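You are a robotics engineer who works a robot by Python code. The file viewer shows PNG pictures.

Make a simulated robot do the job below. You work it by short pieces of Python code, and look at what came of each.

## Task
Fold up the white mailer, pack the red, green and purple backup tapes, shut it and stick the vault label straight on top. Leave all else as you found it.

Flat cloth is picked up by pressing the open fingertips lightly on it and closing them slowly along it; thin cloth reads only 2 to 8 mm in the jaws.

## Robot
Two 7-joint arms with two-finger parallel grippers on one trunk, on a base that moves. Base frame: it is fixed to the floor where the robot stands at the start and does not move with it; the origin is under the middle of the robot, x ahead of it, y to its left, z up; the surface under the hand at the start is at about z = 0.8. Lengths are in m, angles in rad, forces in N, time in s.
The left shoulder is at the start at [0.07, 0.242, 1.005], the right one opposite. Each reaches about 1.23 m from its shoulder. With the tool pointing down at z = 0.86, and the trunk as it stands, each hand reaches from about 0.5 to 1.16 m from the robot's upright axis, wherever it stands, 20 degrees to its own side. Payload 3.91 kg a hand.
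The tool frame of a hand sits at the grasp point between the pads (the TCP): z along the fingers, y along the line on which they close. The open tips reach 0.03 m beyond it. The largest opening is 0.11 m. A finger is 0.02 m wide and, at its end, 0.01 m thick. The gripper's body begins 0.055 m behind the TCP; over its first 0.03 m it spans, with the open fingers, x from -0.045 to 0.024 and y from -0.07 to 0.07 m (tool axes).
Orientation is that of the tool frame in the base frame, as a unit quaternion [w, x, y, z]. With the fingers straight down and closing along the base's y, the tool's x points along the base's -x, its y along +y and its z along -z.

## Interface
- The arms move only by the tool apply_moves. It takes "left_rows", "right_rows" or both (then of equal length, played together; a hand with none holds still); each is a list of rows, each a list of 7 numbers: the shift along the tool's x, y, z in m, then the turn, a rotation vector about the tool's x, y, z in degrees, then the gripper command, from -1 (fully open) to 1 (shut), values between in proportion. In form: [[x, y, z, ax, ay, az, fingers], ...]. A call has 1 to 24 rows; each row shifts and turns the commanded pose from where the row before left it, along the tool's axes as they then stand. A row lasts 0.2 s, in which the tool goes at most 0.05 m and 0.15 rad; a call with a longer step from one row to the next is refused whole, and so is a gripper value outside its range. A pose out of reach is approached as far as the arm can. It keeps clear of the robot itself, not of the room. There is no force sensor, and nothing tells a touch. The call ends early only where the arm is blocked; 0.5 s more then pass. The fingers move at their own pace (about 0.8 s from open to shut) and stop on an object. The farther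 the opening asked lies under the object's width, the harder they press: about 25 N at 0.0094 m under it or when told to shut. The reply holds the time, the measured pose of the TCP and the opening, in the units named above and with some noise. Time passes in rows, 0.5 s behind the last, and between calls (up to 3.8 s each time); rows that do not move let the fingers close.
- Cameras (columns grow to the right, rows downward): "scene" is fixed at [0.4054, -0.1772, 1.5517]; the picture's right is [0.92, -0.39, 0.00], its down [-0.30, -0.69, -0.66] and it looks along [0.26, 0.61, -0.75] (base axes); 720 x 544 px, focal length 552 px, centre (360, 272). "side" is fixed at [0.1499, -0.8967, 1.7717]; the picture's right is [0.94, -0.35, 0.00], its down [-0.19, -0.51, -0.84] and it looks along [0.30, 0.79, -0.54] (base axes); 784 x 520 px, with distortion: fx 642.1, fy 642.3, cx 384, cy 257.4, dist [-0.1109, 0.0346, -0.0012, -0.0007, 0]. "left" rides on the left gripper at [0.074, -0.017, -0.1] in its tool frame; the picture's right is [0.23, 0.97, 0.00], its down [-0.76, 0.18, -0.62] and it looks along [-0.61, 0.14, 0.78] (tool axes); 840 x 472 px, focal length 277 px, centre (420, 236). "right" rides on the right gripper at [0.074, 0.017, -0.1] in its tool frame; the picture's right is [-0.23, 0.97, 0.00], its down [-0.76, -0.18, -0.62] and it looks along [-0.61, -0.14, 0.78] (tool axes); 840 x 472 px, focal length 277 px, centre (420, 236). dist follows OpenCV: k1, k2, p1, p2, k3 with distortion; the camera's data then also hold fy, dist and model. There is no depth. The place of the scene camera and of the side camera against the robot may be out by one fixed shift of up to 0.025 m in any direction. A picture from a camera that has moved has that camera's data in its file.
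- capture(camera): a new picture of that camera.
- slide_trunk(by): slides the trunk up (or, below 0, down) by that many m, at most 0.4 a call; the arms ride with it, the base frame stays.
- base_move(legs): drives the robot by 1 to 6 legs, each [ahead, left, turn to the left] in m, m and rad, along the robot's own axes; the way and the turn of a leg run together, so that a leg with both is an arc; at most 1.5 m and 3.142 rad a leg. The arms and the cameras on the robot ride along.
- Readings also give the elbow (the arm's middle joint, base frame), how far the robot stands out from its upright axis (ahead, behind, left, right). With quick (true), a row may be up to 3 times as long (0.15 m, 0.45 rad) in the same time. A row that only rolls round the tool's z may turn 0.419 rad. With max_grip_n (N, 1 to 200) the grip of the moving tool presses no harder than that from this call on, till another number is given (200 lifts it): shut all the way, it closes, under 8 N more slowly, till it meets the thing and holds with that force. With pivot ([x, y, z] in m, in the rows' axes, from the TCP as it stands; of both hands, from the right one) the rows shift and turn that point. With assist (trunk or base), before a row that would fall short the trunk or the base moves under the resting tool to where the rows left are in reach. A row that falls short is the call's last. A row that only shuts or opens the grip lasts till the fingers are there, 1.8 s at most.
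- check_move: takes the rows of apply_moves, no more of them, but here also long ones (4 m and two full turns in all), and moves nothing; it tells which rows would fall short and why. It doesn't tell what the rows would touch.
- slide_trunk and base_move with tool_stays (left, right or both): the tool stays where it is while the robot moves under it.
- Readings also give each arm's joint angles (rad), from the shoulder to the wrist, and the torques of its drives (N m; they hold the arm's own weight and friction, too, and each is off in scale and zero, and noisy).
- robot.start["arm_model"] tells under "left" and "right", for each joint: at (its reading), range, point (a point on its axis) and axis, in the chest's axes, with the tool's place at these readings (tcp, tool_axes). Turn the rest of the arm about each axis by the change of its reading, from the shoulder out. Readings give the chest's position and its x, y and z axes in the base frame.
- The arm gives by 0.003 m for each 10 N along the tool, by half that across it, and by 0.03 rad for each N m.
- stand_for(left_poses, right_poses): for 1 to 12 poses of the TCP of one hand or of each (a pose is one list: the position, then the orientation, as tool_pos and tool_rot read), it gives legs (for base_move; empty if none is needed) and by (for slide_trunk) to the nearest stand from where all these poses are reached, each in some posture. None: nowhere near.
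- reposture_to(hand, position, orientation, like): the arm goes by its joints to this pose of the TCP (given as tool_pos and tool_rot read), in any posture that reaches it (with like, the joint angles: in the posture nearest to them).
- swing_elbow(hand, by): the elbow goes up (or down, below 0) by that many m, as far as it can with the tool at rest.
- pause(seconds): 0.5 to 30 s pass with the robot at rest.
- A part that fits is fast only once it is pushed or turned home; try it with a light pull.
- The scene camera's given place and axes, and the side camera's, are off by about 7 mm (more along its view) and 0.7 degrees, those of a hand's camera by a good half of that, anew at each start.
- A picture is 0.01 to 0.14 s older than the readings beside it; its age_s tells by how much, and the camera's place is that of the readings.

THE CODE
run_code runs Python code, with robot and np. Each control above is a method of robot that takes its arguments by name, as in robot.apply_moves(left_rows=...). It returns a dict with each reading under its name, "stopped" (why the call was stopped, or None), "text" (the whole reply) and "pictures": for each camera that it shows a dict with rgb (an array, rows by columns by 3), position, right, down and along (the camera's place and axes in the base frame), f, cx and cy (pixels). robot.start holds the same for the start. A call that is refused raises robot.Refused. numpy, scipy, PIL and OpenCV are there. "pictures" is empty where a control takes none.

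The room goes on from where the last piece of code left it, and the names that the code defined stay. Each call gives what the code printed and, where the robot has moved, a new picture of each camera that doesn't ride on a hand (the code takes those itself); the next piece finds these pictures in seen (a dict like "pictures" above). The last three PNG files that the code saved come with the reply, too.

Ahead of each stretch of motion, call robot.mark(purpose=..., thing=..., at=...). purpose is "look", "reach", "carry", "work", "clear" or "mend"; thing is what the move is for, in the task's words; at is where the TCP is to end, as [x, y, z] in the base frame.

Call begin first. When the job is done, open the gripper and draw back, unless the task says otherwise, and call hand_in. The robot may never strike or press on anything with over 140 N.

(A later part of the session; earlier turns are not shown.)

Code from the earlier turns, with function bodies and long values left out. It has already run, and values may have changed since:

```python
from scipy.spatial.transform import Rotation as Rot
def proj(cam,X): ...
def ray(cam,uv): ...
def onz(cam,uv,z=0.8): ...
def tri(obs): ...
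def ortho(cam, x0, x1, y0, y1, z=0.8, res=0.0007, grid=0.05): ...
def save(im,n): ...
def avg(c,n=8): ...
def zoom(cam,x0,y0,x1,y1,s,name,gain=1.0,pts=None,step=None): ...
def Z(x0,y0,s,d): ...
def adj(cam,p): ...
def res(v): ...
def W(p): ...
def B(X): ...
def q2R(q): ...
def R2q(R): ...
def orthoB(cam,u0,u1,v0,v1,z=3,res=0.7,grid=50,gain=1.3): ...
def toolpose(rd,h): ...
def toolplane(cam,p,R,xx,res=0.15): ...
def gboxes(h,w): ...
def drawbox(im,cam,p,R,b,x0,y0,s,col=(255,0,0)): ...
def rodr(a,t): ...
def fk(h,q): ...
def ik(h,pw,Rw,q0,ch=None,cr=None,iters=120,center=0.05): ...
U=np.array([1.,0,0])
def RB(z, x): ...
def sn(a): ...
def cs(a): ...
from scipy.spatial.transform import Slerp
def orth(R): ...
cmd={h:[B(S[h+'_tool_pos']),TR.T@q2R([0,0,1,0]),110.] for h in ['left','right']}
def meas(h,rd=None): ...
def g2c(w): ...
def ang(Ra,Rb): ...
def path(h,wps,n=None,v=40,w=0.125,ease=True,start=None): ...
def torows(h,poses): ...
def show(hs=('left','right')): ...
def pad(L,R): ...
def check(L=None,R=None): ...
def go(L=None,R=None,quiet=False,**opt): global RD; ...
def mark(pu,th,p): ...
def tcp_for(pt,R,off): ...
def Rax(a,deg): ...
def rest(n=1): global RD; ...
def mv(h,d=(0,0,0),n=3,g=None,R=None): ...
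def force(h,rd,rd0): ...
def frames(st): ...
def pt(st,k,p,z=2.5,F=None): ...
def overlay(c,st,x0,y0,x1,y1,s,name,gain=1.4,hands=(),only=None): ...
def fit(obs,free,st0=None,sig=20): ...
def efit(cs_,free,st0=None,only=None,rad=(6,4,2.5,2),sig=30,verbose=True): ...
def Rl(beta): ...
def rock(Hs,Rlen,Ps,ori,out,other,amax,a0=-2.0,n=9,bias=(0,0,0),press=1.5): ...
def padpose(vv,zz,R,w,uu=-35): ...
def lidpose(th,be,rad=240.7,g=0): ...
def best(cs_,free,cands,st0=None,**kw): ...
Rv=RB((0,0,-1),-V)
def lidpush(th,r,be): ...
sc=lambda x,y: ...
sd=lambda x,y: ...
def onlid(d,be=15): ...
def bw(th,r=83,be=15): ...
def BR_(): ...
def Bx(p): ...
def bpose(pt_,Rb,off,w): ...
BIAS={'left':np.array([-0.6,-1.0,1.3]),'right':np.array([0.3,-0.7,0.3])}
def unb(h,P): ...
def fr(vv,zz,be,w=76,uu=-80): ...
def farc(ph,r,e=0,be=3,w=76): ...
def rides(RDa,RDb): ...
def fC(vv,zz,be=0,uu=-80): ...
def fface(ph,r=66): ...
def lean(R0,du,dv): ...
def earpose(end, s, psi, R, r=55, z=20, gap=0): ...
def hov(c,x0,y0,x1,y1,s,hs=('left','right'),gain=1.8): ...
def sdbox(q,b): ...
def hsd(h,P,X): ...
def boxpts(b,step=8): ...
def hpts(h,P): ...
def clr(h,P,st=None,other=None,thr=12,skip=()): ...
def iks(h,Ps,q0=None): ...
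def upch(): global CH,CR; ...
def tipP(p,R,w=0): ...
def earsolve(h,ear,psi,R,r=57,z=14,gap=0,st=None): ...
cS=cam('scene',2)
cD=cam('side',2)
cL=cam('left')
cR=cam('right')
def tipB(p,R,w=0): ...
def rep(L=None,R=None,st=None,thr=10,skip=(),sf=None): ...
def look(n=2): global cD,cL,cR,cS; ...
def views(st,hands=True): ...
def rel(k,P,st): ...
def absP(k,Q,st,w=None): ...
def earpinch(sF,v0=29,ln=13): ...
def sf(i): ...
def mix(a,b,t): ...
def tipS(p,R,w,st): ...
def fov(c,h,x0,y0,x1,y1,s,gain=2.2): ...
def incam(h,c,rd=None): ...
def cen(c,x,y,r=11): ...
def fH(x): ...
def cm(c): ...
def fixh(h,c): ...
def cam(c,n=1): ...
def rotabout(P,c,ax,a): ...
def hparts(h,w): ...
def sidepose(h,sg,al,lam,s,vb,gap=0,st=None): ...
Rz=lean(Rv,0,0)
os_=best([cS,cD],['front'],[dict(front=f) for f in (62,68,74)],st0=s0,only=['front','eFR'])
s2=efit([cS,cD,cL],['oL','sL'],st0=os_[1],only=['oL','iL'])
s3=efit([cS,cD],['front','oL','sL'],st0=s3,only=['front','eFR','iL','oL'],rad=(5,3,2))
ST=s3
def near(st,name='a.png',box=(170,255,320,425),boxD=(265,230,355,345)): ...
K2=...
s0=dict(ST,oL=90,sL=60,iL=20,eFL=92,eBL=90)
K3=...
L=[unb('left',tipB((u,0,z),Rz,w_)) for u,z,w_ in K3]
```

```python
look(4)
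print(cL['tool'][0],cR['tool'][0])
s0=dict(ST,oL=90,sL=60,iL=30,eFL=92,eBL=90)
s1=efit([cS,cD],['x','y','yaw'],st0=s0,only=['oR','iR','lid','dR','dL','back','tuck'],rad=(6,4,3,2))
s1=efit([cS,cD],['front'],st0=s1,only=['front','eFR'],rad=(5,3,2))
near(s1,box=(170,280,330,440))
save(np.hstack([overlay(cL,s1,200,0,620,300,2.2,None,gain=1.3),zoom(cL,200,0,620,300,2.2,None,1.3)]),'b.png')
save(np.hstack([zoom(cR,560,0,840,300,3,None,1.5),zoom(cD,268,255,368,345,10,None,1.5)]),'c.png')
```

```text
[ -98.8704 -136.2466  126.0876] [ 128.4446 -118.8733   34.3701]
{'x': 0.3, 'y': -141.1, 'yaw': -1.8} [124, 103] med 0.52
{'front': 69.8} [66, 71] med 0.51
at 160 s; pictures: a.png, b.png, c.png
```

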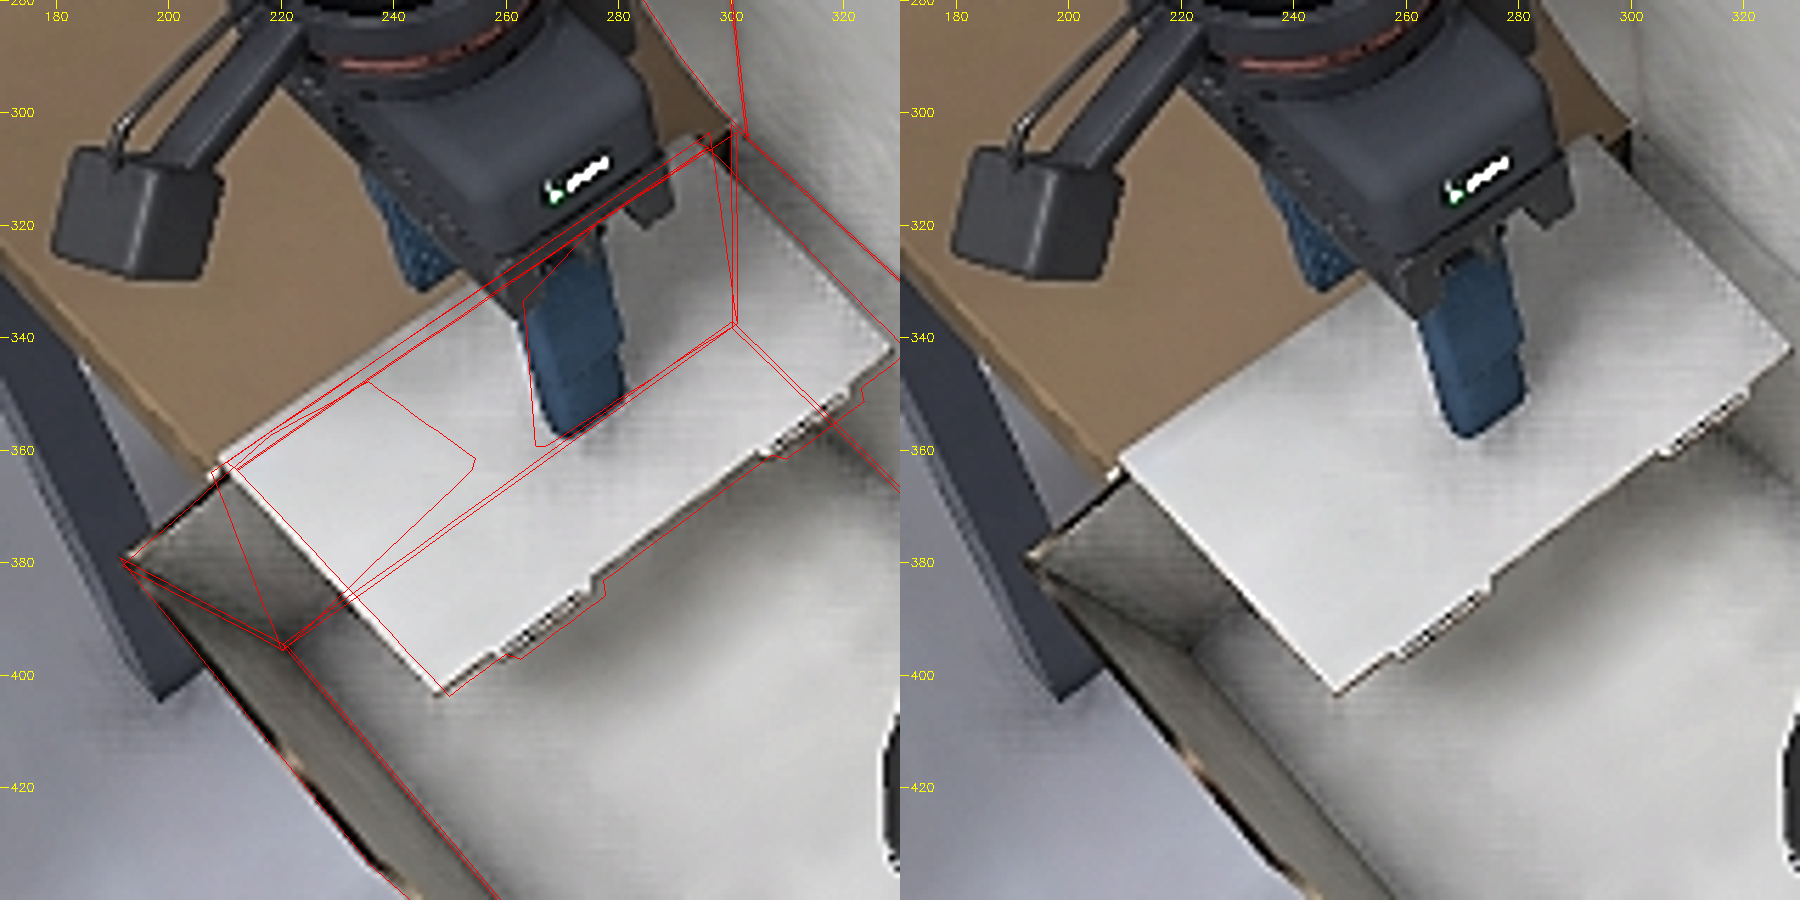

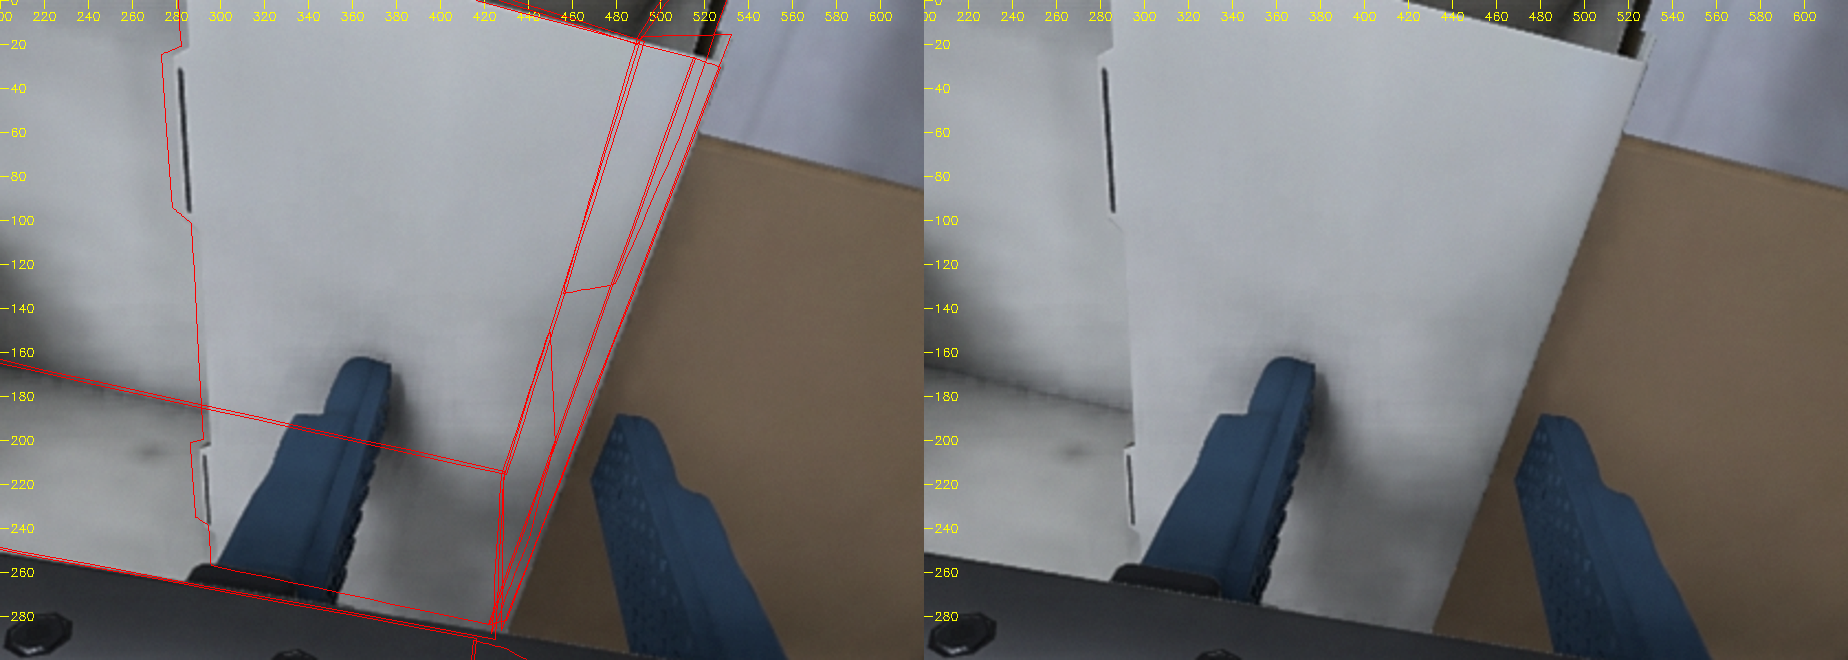

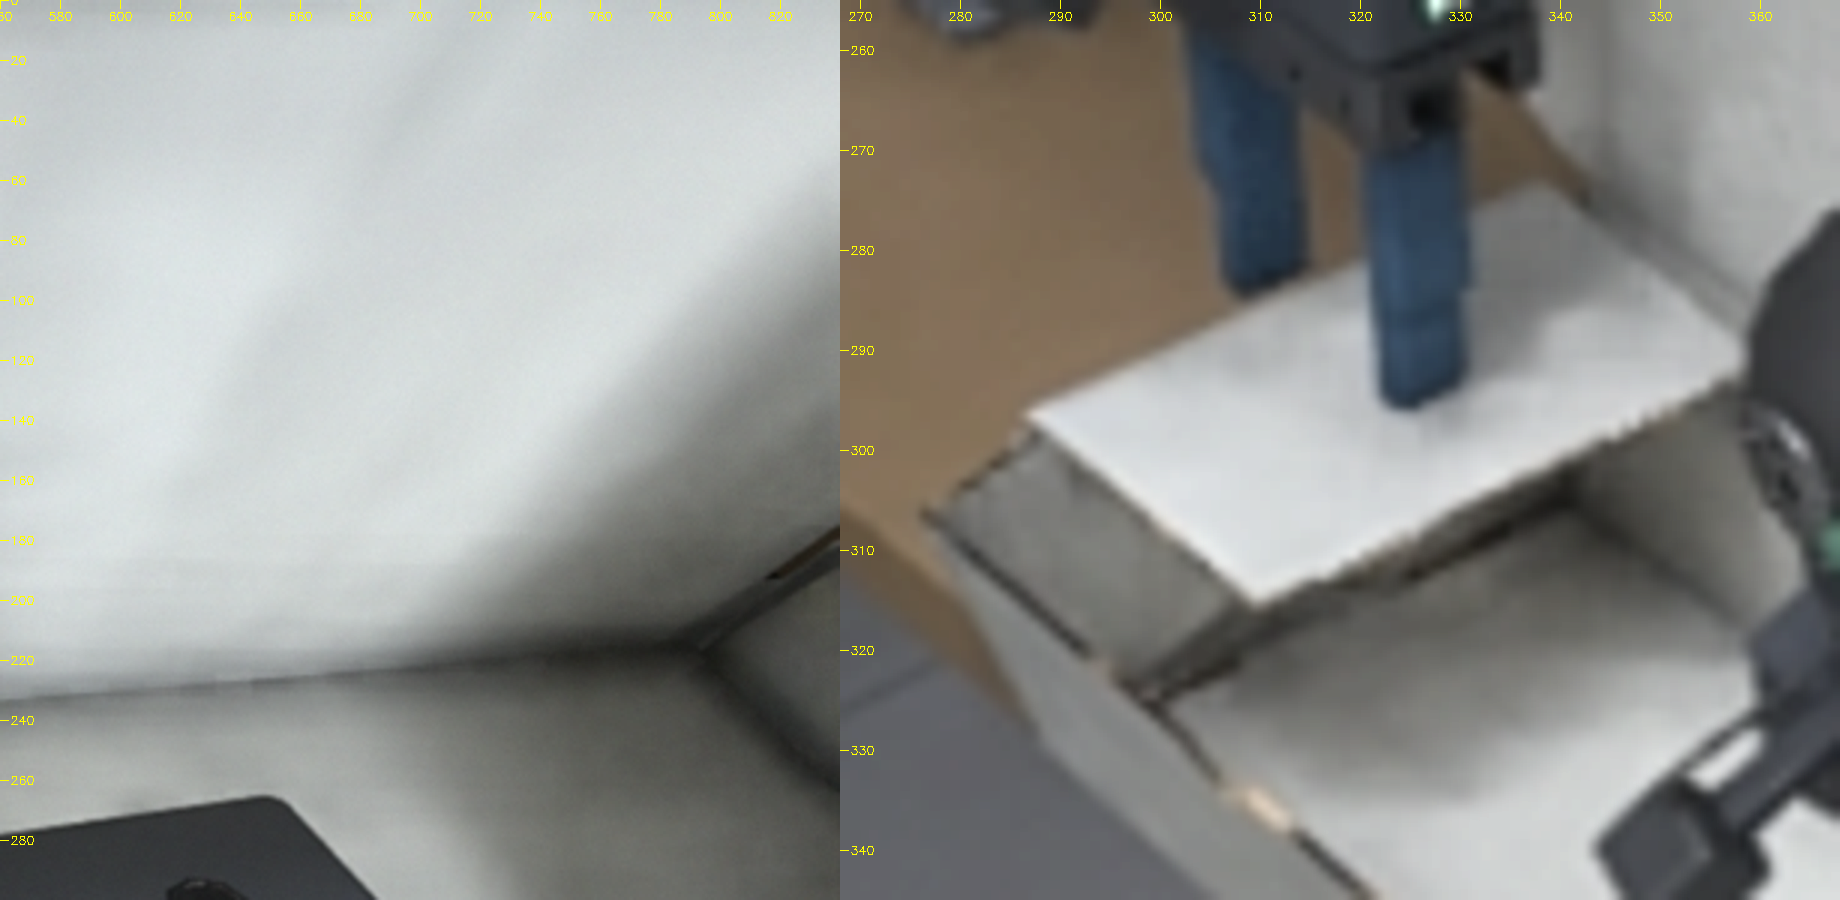

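```python
ST=s1;ST.update(oL=90,sL=5,iL=90,eFL=92,eBL=90,eFR=80,eBR=84)
s_=efit([cR,cD,cS],['eFR'],st0=ST,only=['eFR'],rad=(10,6,4,3));ST['eFR']=s_['eFR']
p,R,w=meas('left');cmd['left']=[np.array([-99,-134.8,124.5]),R,58]
def earpinchF(st,r,hh,ln):
    """tips at r along the front-right ear and hh up it; lean ln forward of the ear's own upright"""
    Re,t=frames(st)['eFR'];up=-Re[:,1];along=Re[:,0];nrm=Re[:,2]
    z=-(up*cs(ln)-along*sn(ln));y=nrm*np.sign(nrm@Rv[:,1]);R=np.stack([np.cross(y,z),y,z],1)
    return tipP(pt(st,'eFR',(118.5+r,-77.5-hh),z=1.5),R,3)
Pf=earpinchF(ST,46,14,-8);print(Pf[0],clr('right',Pf,ST,thr=20))
QF=rel('eFR',Pf,ST)
sU=dict(ST,front=90,back=80);print(clr('right',absP('eFR',QF,sU),sU,thr=25))
c0=cmd['right'];pr,Rr_,_=meas('right')
R1=[[c0[0]+[1.5,3,3.5],c0[1],14],[c0[0]+[2,3,6],c0[1],30]]
R1+=path('right',[[Pf[0]+[0,38,6],Pf[1],34],[Pf[0],Pf[1],34]],n=4,start=R1[-1]);R1+=[[Pf[0],Pf[1],0]]*2
rep(None,R1,thr=9)
```

```text
{'eFR': 79.9} [6, 23, 18] med 0.99
[ 126.0206 -191.3358   59.563 ] ['eFR/tip- -0.0']
['floor/tip+ 11.1', 'eFR/fin- -0.0', 'eBR/sbox 14.1', 'oR/tip- 11.1', 'table 14.1']
0 R [ 127. -113.    5.] w14 ['floor/tip+ -0.5', 'eFR/cam 8.6', 'eBR/fin+ 0.6', 'oR/tip- -0.4', 'table 2.1']
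1 R [ 128. -113.    7.] w30 ['floor/tip+ 2.3', 'eBR/rail 6.2', 'oR/tip- 1.6', 'table 4.5']
2 R [ 127. -116.   21.] w31 []
3 R [ 126. -131.   34.] w33 []
4 R [ 125. -159.   35.] w34 []
5 R [ 125. -185.   30.] w34 []
6 R [ 125. -185.   30.] w0 ['eFR/tip- -1.5']
7 R [ 125. -185.   30.] w0 ['eFR/tip- -1.5']
at 160 s; pictures: none, as the robot has not moved
```

```python
R1=[[c0[0]+[1.5,3,3.5],c0[1],14],[c0[0]+[2,3,6],c0[1],30]]
R1+=path('right',[[Pf[0]+[1,36,-3],Pf[1],34],[Pf[0]+[1,0,1],Pf[1],34]],n=4,start=R1[-1]);R1+=[[R1[-1][0],Pf[1],0]]*2
L=[[cmd['left'][0]+[-1,0,5],BR_()@Rz,58]]
mark('mend','front wall of the mailer: stand it upright so the inner wall can pass its ear',R1[-1][0])
go(L,R1)
look(3)
s1=efit([cS,cD],['x','y','yaw'],st0=ST,only=['oR','iR','floor','iL'],rad=(6,4,3,2))
os_=best([cS,cD],['back','lid','tuck'],[dict(back=b) for b in (76,80,84)],st0=s1,only=['back','lid','tuck','dR','dL'])
s2=efit([cS,cD],['front'],st0=os_[1],only=['front'],rad=(5,3,2))
views(s2)
```

```text
Traceback (most recent call last):
  File "code90", line 6, in <module>
    go(L,R1)
    ~~^^^^^^
  File "code9", line 51, in go
    assert np.linalg.norm(rr[:,:3],axis=1).max()<=0.05 and np.radians(np.linalg.norm(rr[:,3:6],axis=1)).max()<=0.15,(d[0],np.linalg.norm(rr[:,:3],axis=1).max(),np.radians(np.linalg.norm(rr[:,3:6],axis=1)).max())
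           ^^^^^^^^^^^^^^^^^^^^^^^^^^^^^^^^^^^^^^^^^^^^^^^^^^^^^^^^^^^^^^^^^^^^^^^^^^^^^^^^^^^^^^^^^^^^^^^^^^^^^^^^
AssertionError: ('right', np.float64(0.028576164860766654), np.float64(0.15800173329618908))
at 160 s; pictures: none, as the robot has not moved
```

```python
sG=dict(ST,eFR=87)
Pf=earpinchF(sG,46,14,-8);QF=rel('eFR',Pf,sG);print(np.degrees(ang(c0[1],Pf[1])))
R1=[[c0[0]+[1.5,3,3.5],c0[1],14],[c0[0]+[2,3,6],c0[1],30]]
R1+=path('right',[[Pf[0]+[4,36,-3],Slerp([0,1],Rot.from_matrix([c0[1],Pf[1]]))(0.55).as_matrix(),36],[Pf[0]+[1,0,1],Pf[1],36]],n=4,start=R1[-1]);R1+=[[R1[-1][0],Pf[1],0]]*2
rep(None,R1,thr=9)
mark('mend','front wall of the mailer: stand it upright so the inner wall can pass its ear',R1[-1][0])
go(L,R1)
look(3)
s1=efit([cS,cD],['x','y','yaw'],st0=sG,only=['oR','iR','floor','iL'],rad=(6,4,3,2))
os_=best([cS,cD],['back','lid','tuck'],[dict(back=b) for b in (76,80,84)],st0=s1,only=['back','lid','tuck','dR','dL'])
s2=efit([cS,cD],['front'],st0=os_[1],only=['front'],rad=(5,3,2))
views(s2)
```

```text
13.888390882230123
0 R [ 127. -113.    5.] w14 ['floor/tip+ -0.5', 'eFR/cam 8.6', 'eBR/fin+ 0.6', 'oR/tip- -0.4', 'table 2.1']
1 R [ 128. -113.    7.] w30 ['floor/tip+ 2.3', 'eBR/rail 6.2', 'oR/tip- 1.6', 'table 4.5']
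2 R [ 126. -124.   16.] w32 []
3 R [ 123. -146.   27.] w36 []
4 R [ 121. -172.   31.] w36 ['eFR/tip- 8.0']
5 R [ 121. -184.   31.] w36 []
6 R [ 121. -184.   31.] w0 ['eFR/fin- -7.8']
7 R [ 121. -184.   31.] w0 ['eFR/fin- -7.8']
t 161.8
left at [-100.8 -139.6  126.9] err [-0.8  -4.79 -2.6 ] rot err [0.39 0.74 0.11] w 57.5 q [-0.82  2.52  1.    2.2   2.01 -1.19  1.3 ] elbow [-545. -297.  496.]
right at [ 119.9 -187.    63. ] err [-1.02  3.47  2.19] rot err [-1.45  0.13 -0.48] w 2.7 q [ 1.6   0.87 -1.47  2.43 -1.66  1.64 -1.5 ] elbow [ 617. -273.  217.]
{'x': -0.3, 'y': -144.5, 'yaw': -1.5} [84, 90] med 0.27
{'back': 84.7, 'lid': -11.7, 'tuck': 25.4} [57, 30] med 0.51
{'back': 84.1, 'lid': 4.2, 'tuck': -1.8} [75, 53] med 0.5
{'back': 84.0, 'lid': 4.6, 'tuck': 9.4} [111, 68] med 0.5
{'front': 70.9} [36, 41] med 0.41
at 162 s; pictures: scene, side, a.png, b.png
```

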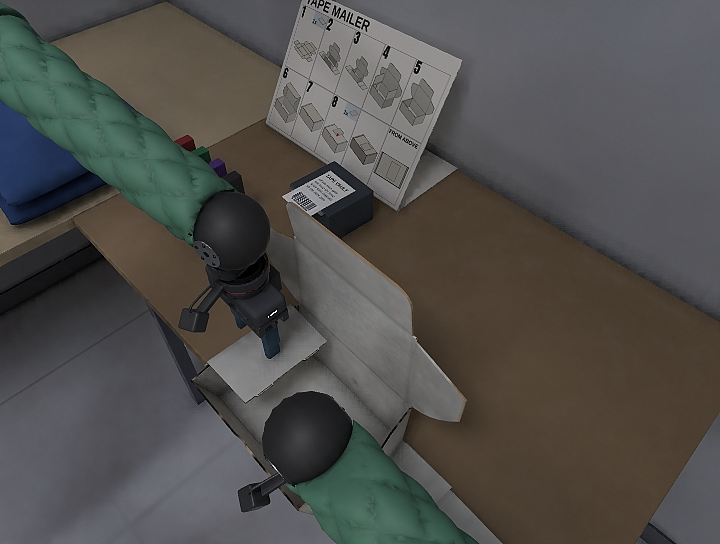

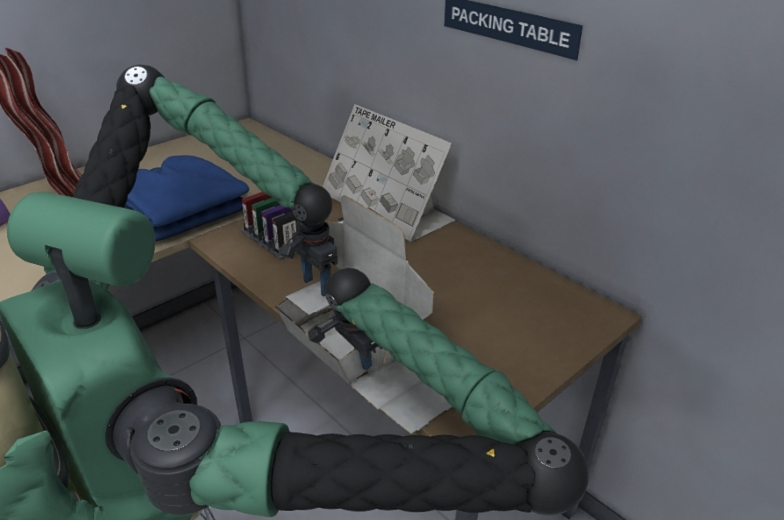

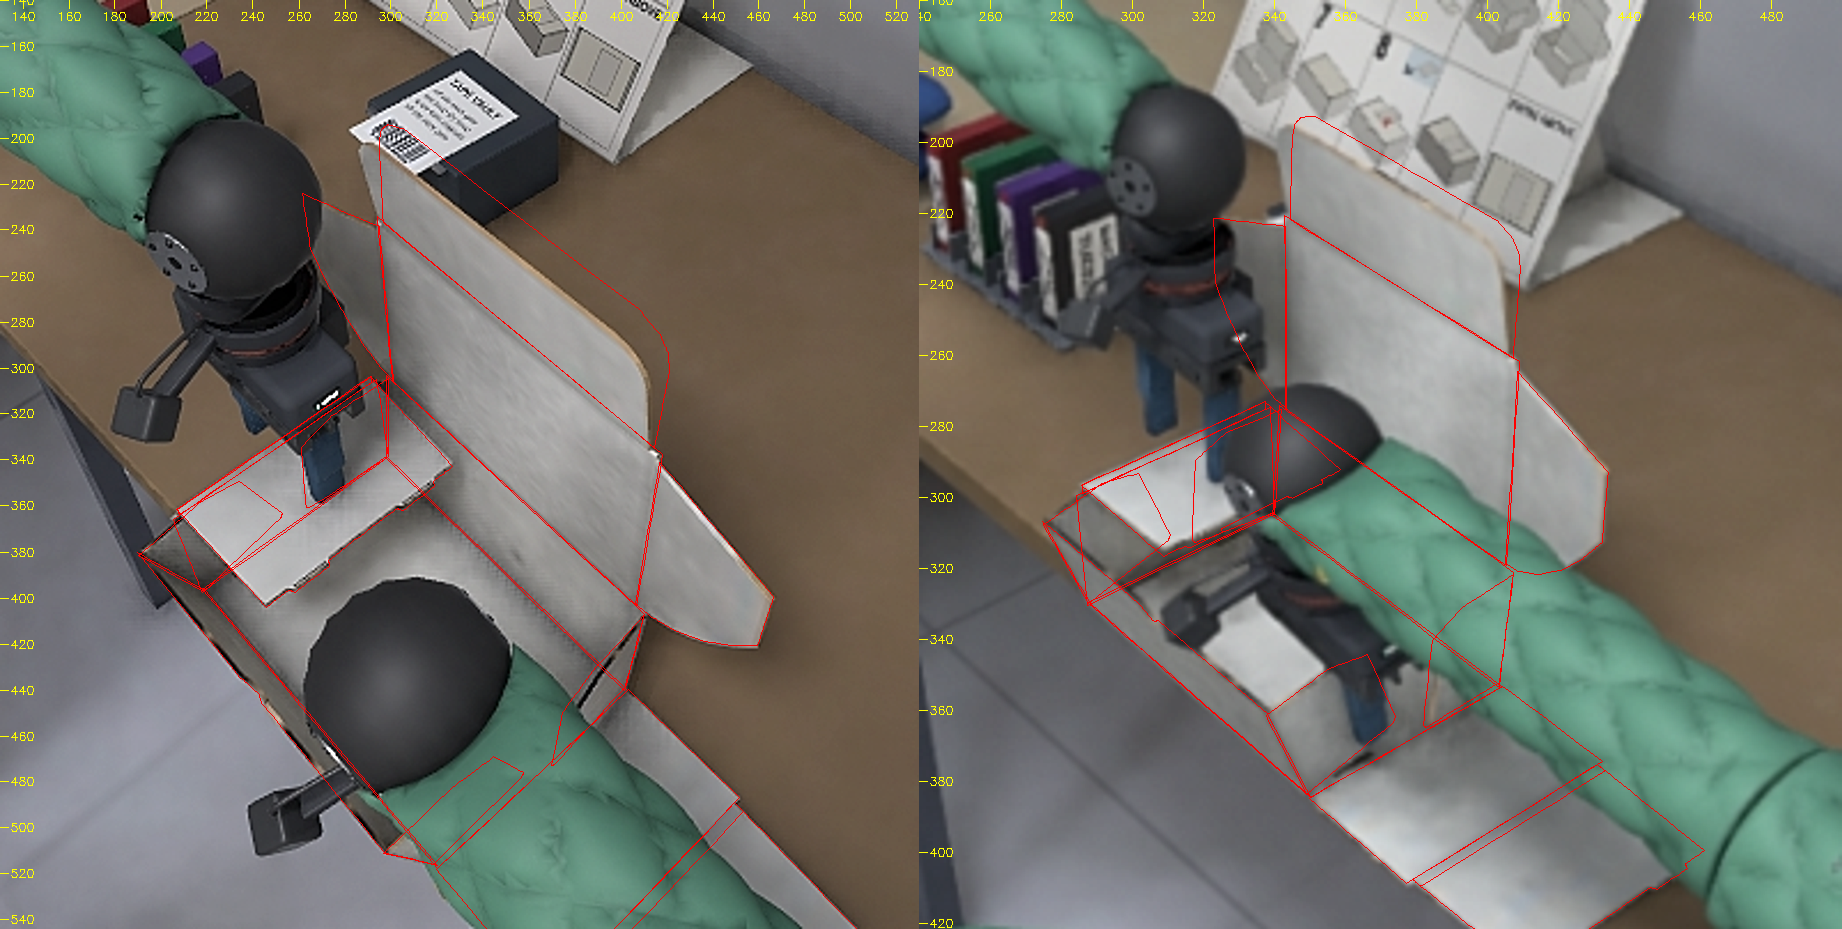

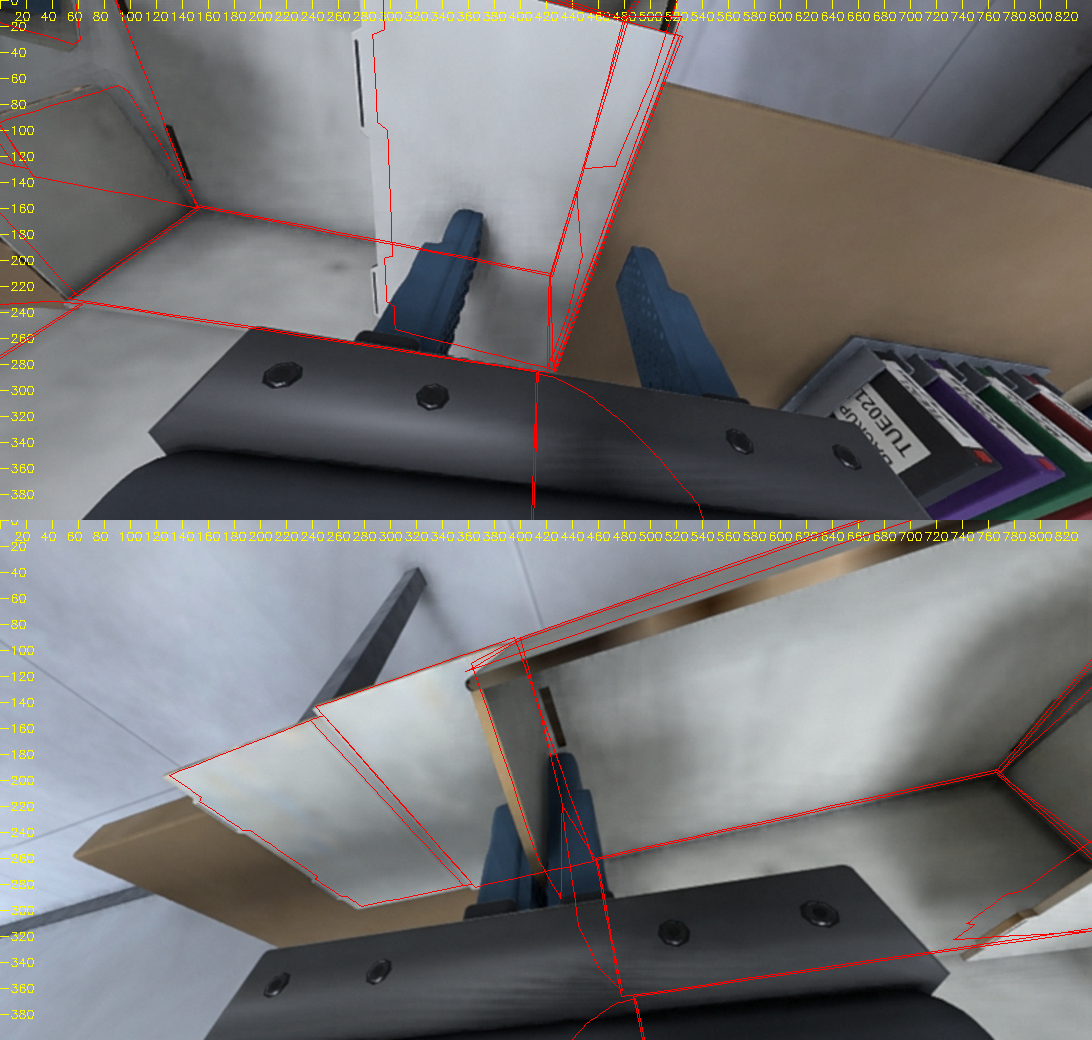

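```python
ST=s2;ST.update(back=84,lid=4.6,tuck=9.4,front=71)
def resync(h,b):
    p,R,w=meas(h);c=cam(h)['tool'];cmd[h]=[(p+c[0])/2-np.array(b),R,cmd[h][2]]
resync('right',(-1.3,0.7,-1.0));resync('left',(-1,-2,1));print(cmd['left'][0],cmd['right'][0])
hf=Bx((0,-77.5,1.5));axu=BR_()@U
R1=[rotabout(cmd['right'],hf,axu,-a) for a in (0.5,3,7,11,15,17.7,18.8)]
print(clr('right',R1[-1],dict(ST,front=89.8),other=meas('left'),thr=20))
L=[[cmd['left'][0]+[-1,-1,4],BR_()@Rz,58]]
mark('mend','front wall of the mailer: stand it upright so the inner wall can pass its ear',R1[-1][0])
go(L,R1)
look(3)
s1=efit([cS,cD],['x','y','yaw'],st0=dict(ST,front=89),only=['oR','iR','floor','iL'],rad=(6,4,3,2))
s2=efit([cS,cD],['back','lid','tuck','front'],st0=s1,only=['back','lid','tuck','dR','dL','front'])
views(s2)
```

```text
[ -99.611  -137.6683  126.8336] [ 121.2237 -187.9486   64.4207]
['floor/tip+ 14.9', 'eFR/tip+ -2.9', 'eBR/sbox 16.8', 'oR/tip+ 15.0', 'table 17.9']
t 164.3
left at [-102.4 -142.1  131.3] err [-1.8  -3.4   0.47] rot err [-0.04  0.36  0.48] w 57.5 q [-0.82  2.52  1.    2.21  2.02 -1.19  1.3 ] elbow [-551. -302.  499.]
right at [ 122.  -169.2   49.8] err [0.28 0.51 0.73] rot err [ 0.17 -0.01 -0.43] w 2.3 q [ 1.57  0.85 -1.47  2.26 -1.38  1.66 -1.61] elbow [ 609. -261.  204.]
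{'x': -2.0, 'y': -144.2, 'yaw': -0.9} [48, 139] med 0.29
{'back': 81.6, 'lid': 6.5, 'tuck': 8.5, 'front': 89.6} [149, 155] med 0.5
at 164 s; pictures: scene, side, a.png, b.png
```

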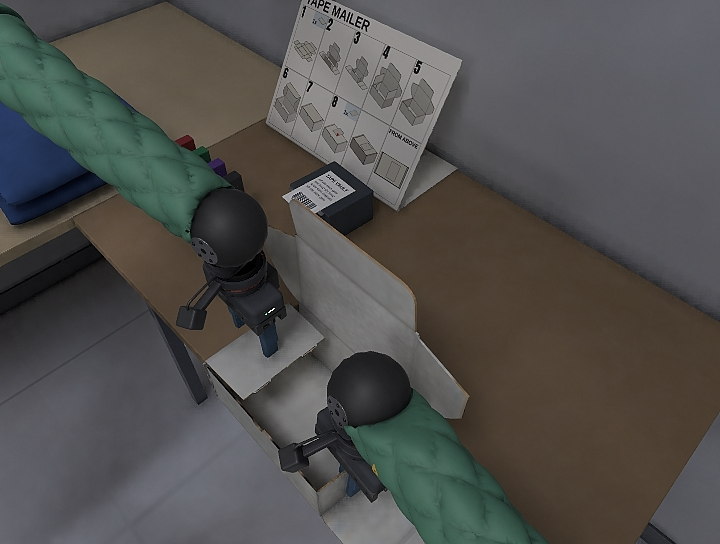

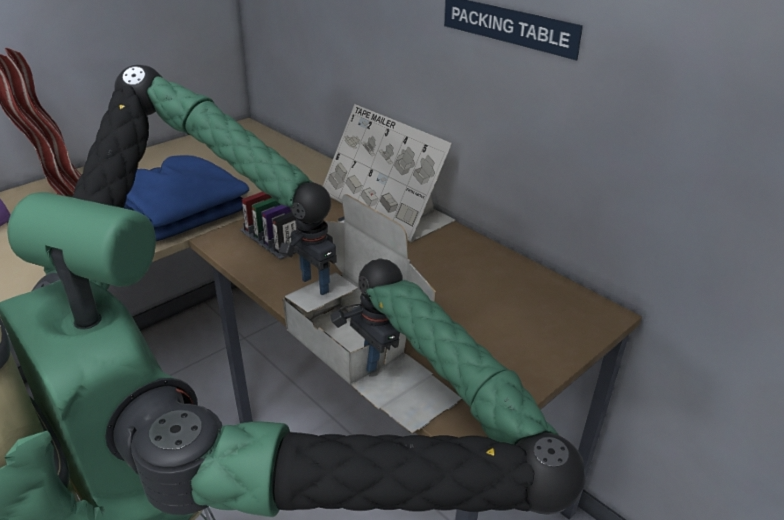

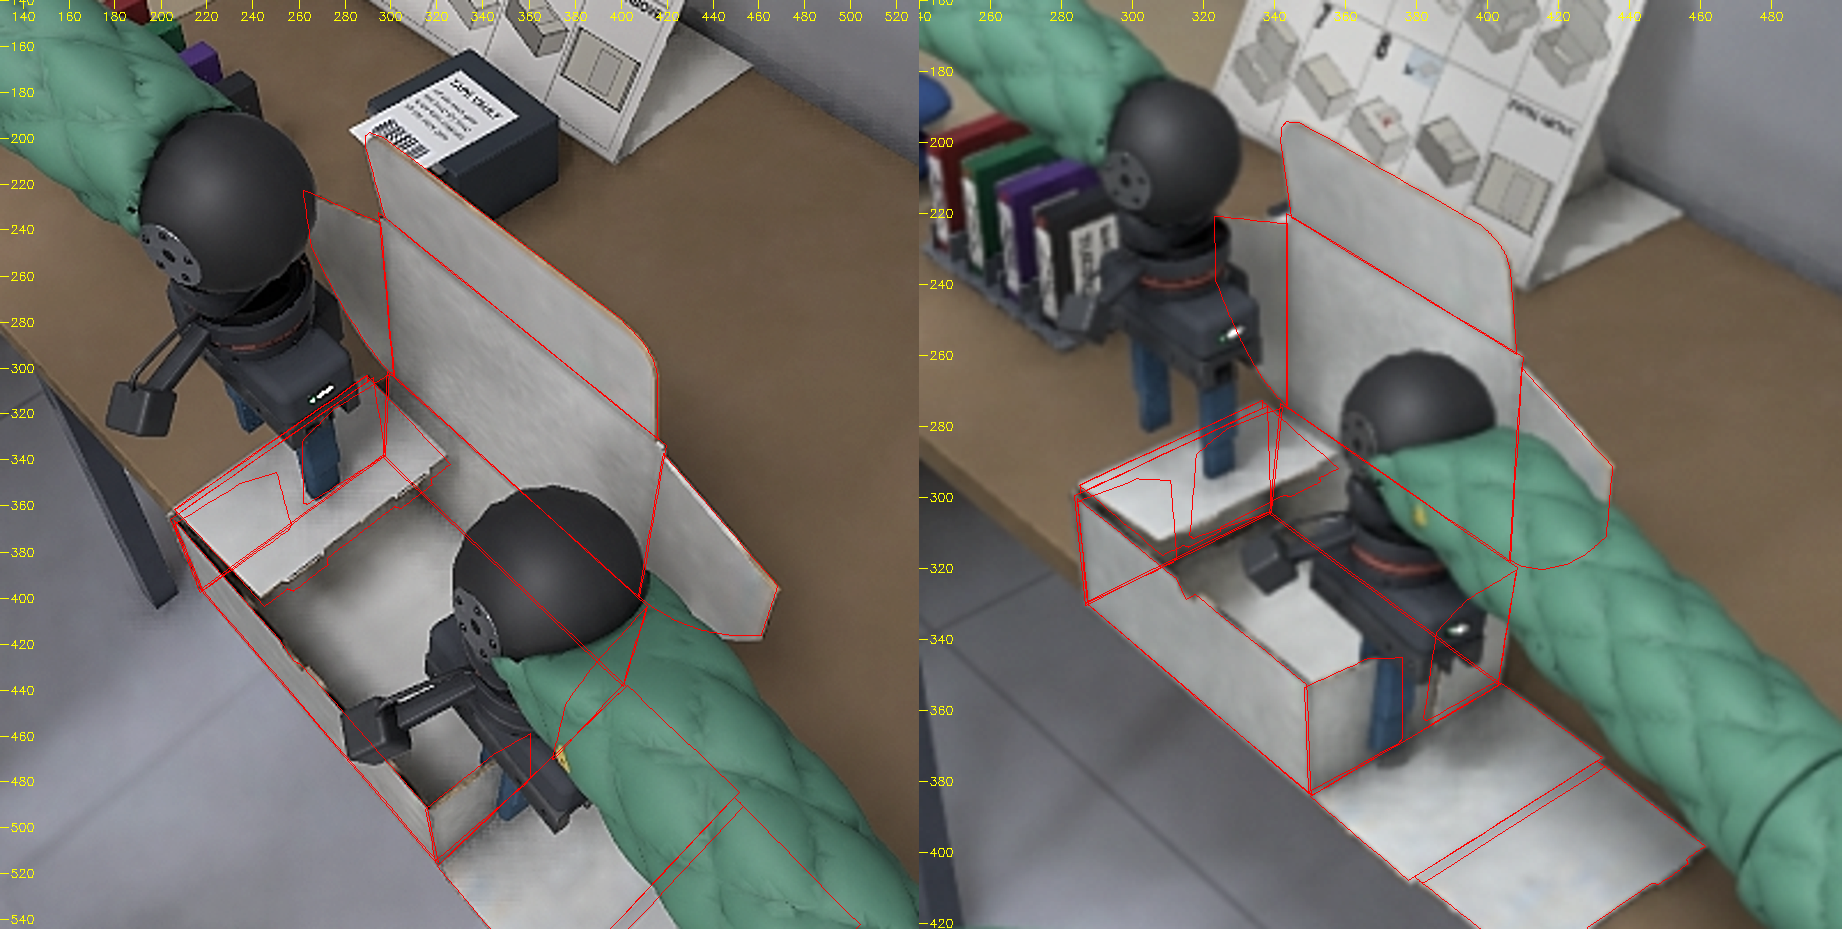

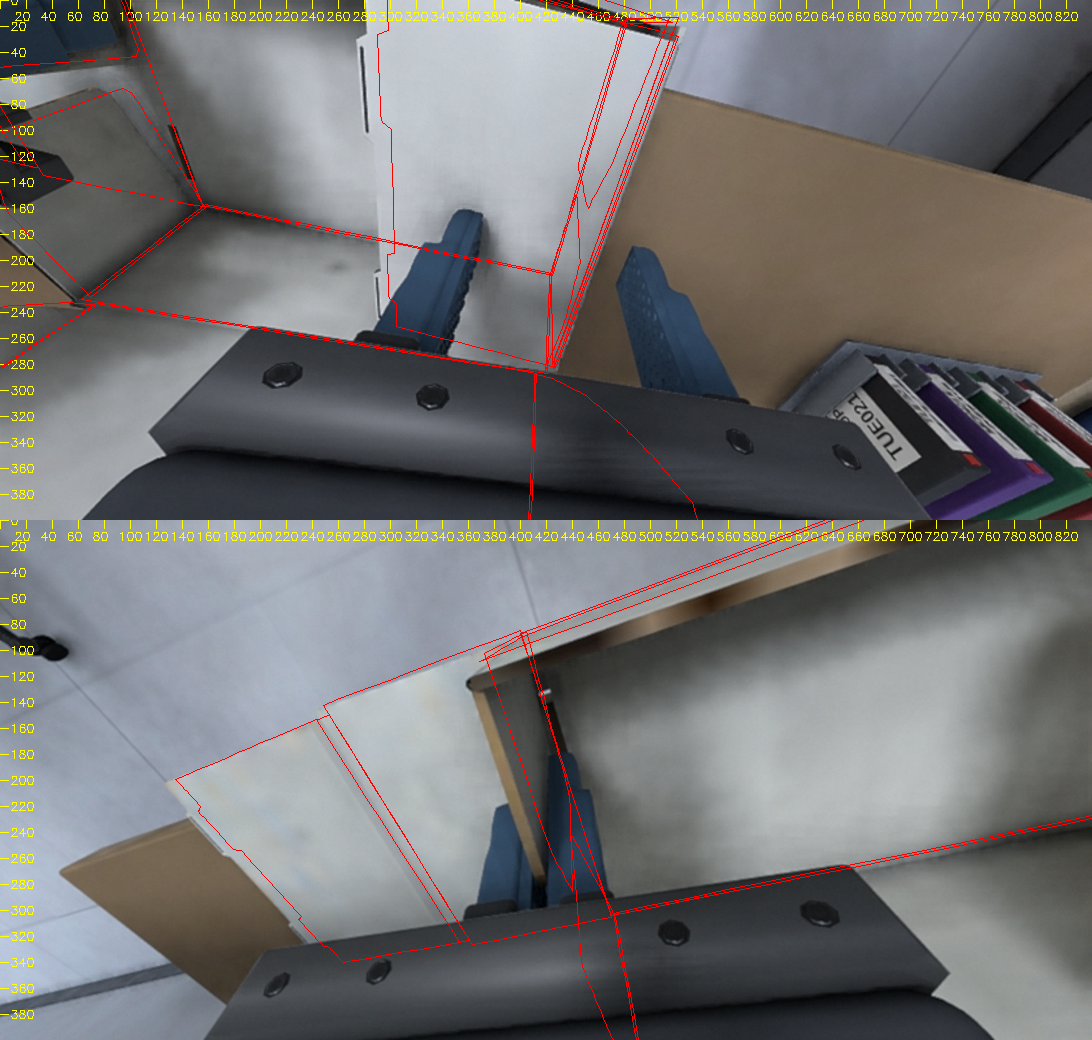

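```python
ST=s2;ST.update(x=-1.0);BIAS['left']=np.array([-1.2,-2.5,0.7])
def lp(u,z,w_,v=0): return unb('left',tipB((u,v,z),Rz,w_))
def dz(h): return (meas(h)[0]-cmd[h][0])[2]
mark('work','fold the left inner wall down over the ears',lp(-117,24,15)[0])
go([lp(-101,95,58),lp(-100,89,58),lp(-99.5,84,58)])
if dz('left')<3.5:
    go([lp(-98.5,77,58),lp(-98,70,58)])
if dz('left')<3.5:
    go([lp(-97.3,62,58),lp(-97,55,58)])
look(3)
s0=dict(ST,oL=90,sL=40,iL=90,eFL=90,eBL=90)
near(s0,box=(170,280,330,440))
save(np.hstack([overlay(cL,s0,200,0,620,300,2.2,None,gain=1.5),zoom(cL,200,0,620,300,2.2,None,1.5)]),'b.png')
```

```text
t 165.3
left at [-102.3 -143.1  113.9] err [-2.99 -3.02  0.6 ] rot err [-0.07  0.25  0.51] w 57.5 q [-0.83  2.52  0.98  2.22  2.   -1.16  1.33] elbow [-543. -295.  493.]
right at [ 122.  -169.1   49.6] err [0.31 0.6  0.53] rot err [ 0.17 -0.01 -0.43] w 2.3 q [ 1.57  0.85 -1.47  2.27 -1.38  1.66 -1.61] elbow [ 609. -261.  204.]
t 166.1
left at [-100.5 -141.6   98.5] err [-2.74 -1.53 -0.8 ] rot err [-0.07  0.25  0.38] w 57.5 q [-0.86  2.53  0.98  2.22  1.97 -1.15  1.34] elbow [-545. -290.  487.]
right at [ 122.1 -169.    49.7] err [0.35 0.7  0.63] rot err [ 0.17 -0.01 -0.43] w 2.3 q [ 1.57  0.85 -1.47  2.27 -1.38  1.66 -1.61] elbow [ 609. -261.  204.]
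t 166.9
left at [-100.  -142.4   84.1] err [-3.17 -2.27 -0.2 ] rot err [-0.05  0.36  0.38] w 57.6 q [-0.87  2.54  0.97  2.23  1.94 -1.13  1.36] elbow [-542. -283.  482.]
right at [ 122.1 -169.    49.7] err [0.35 0.7  0.63] rot err [ 0.17 -0.01 -0.43] w 2.3 q [ 1.57  0.85 -1.47  2.27 -1.38  1.66 -1.61] elbow [ 609. -261.  204.]
at 167 s; pictures: scene, side, a.png, b.png
```

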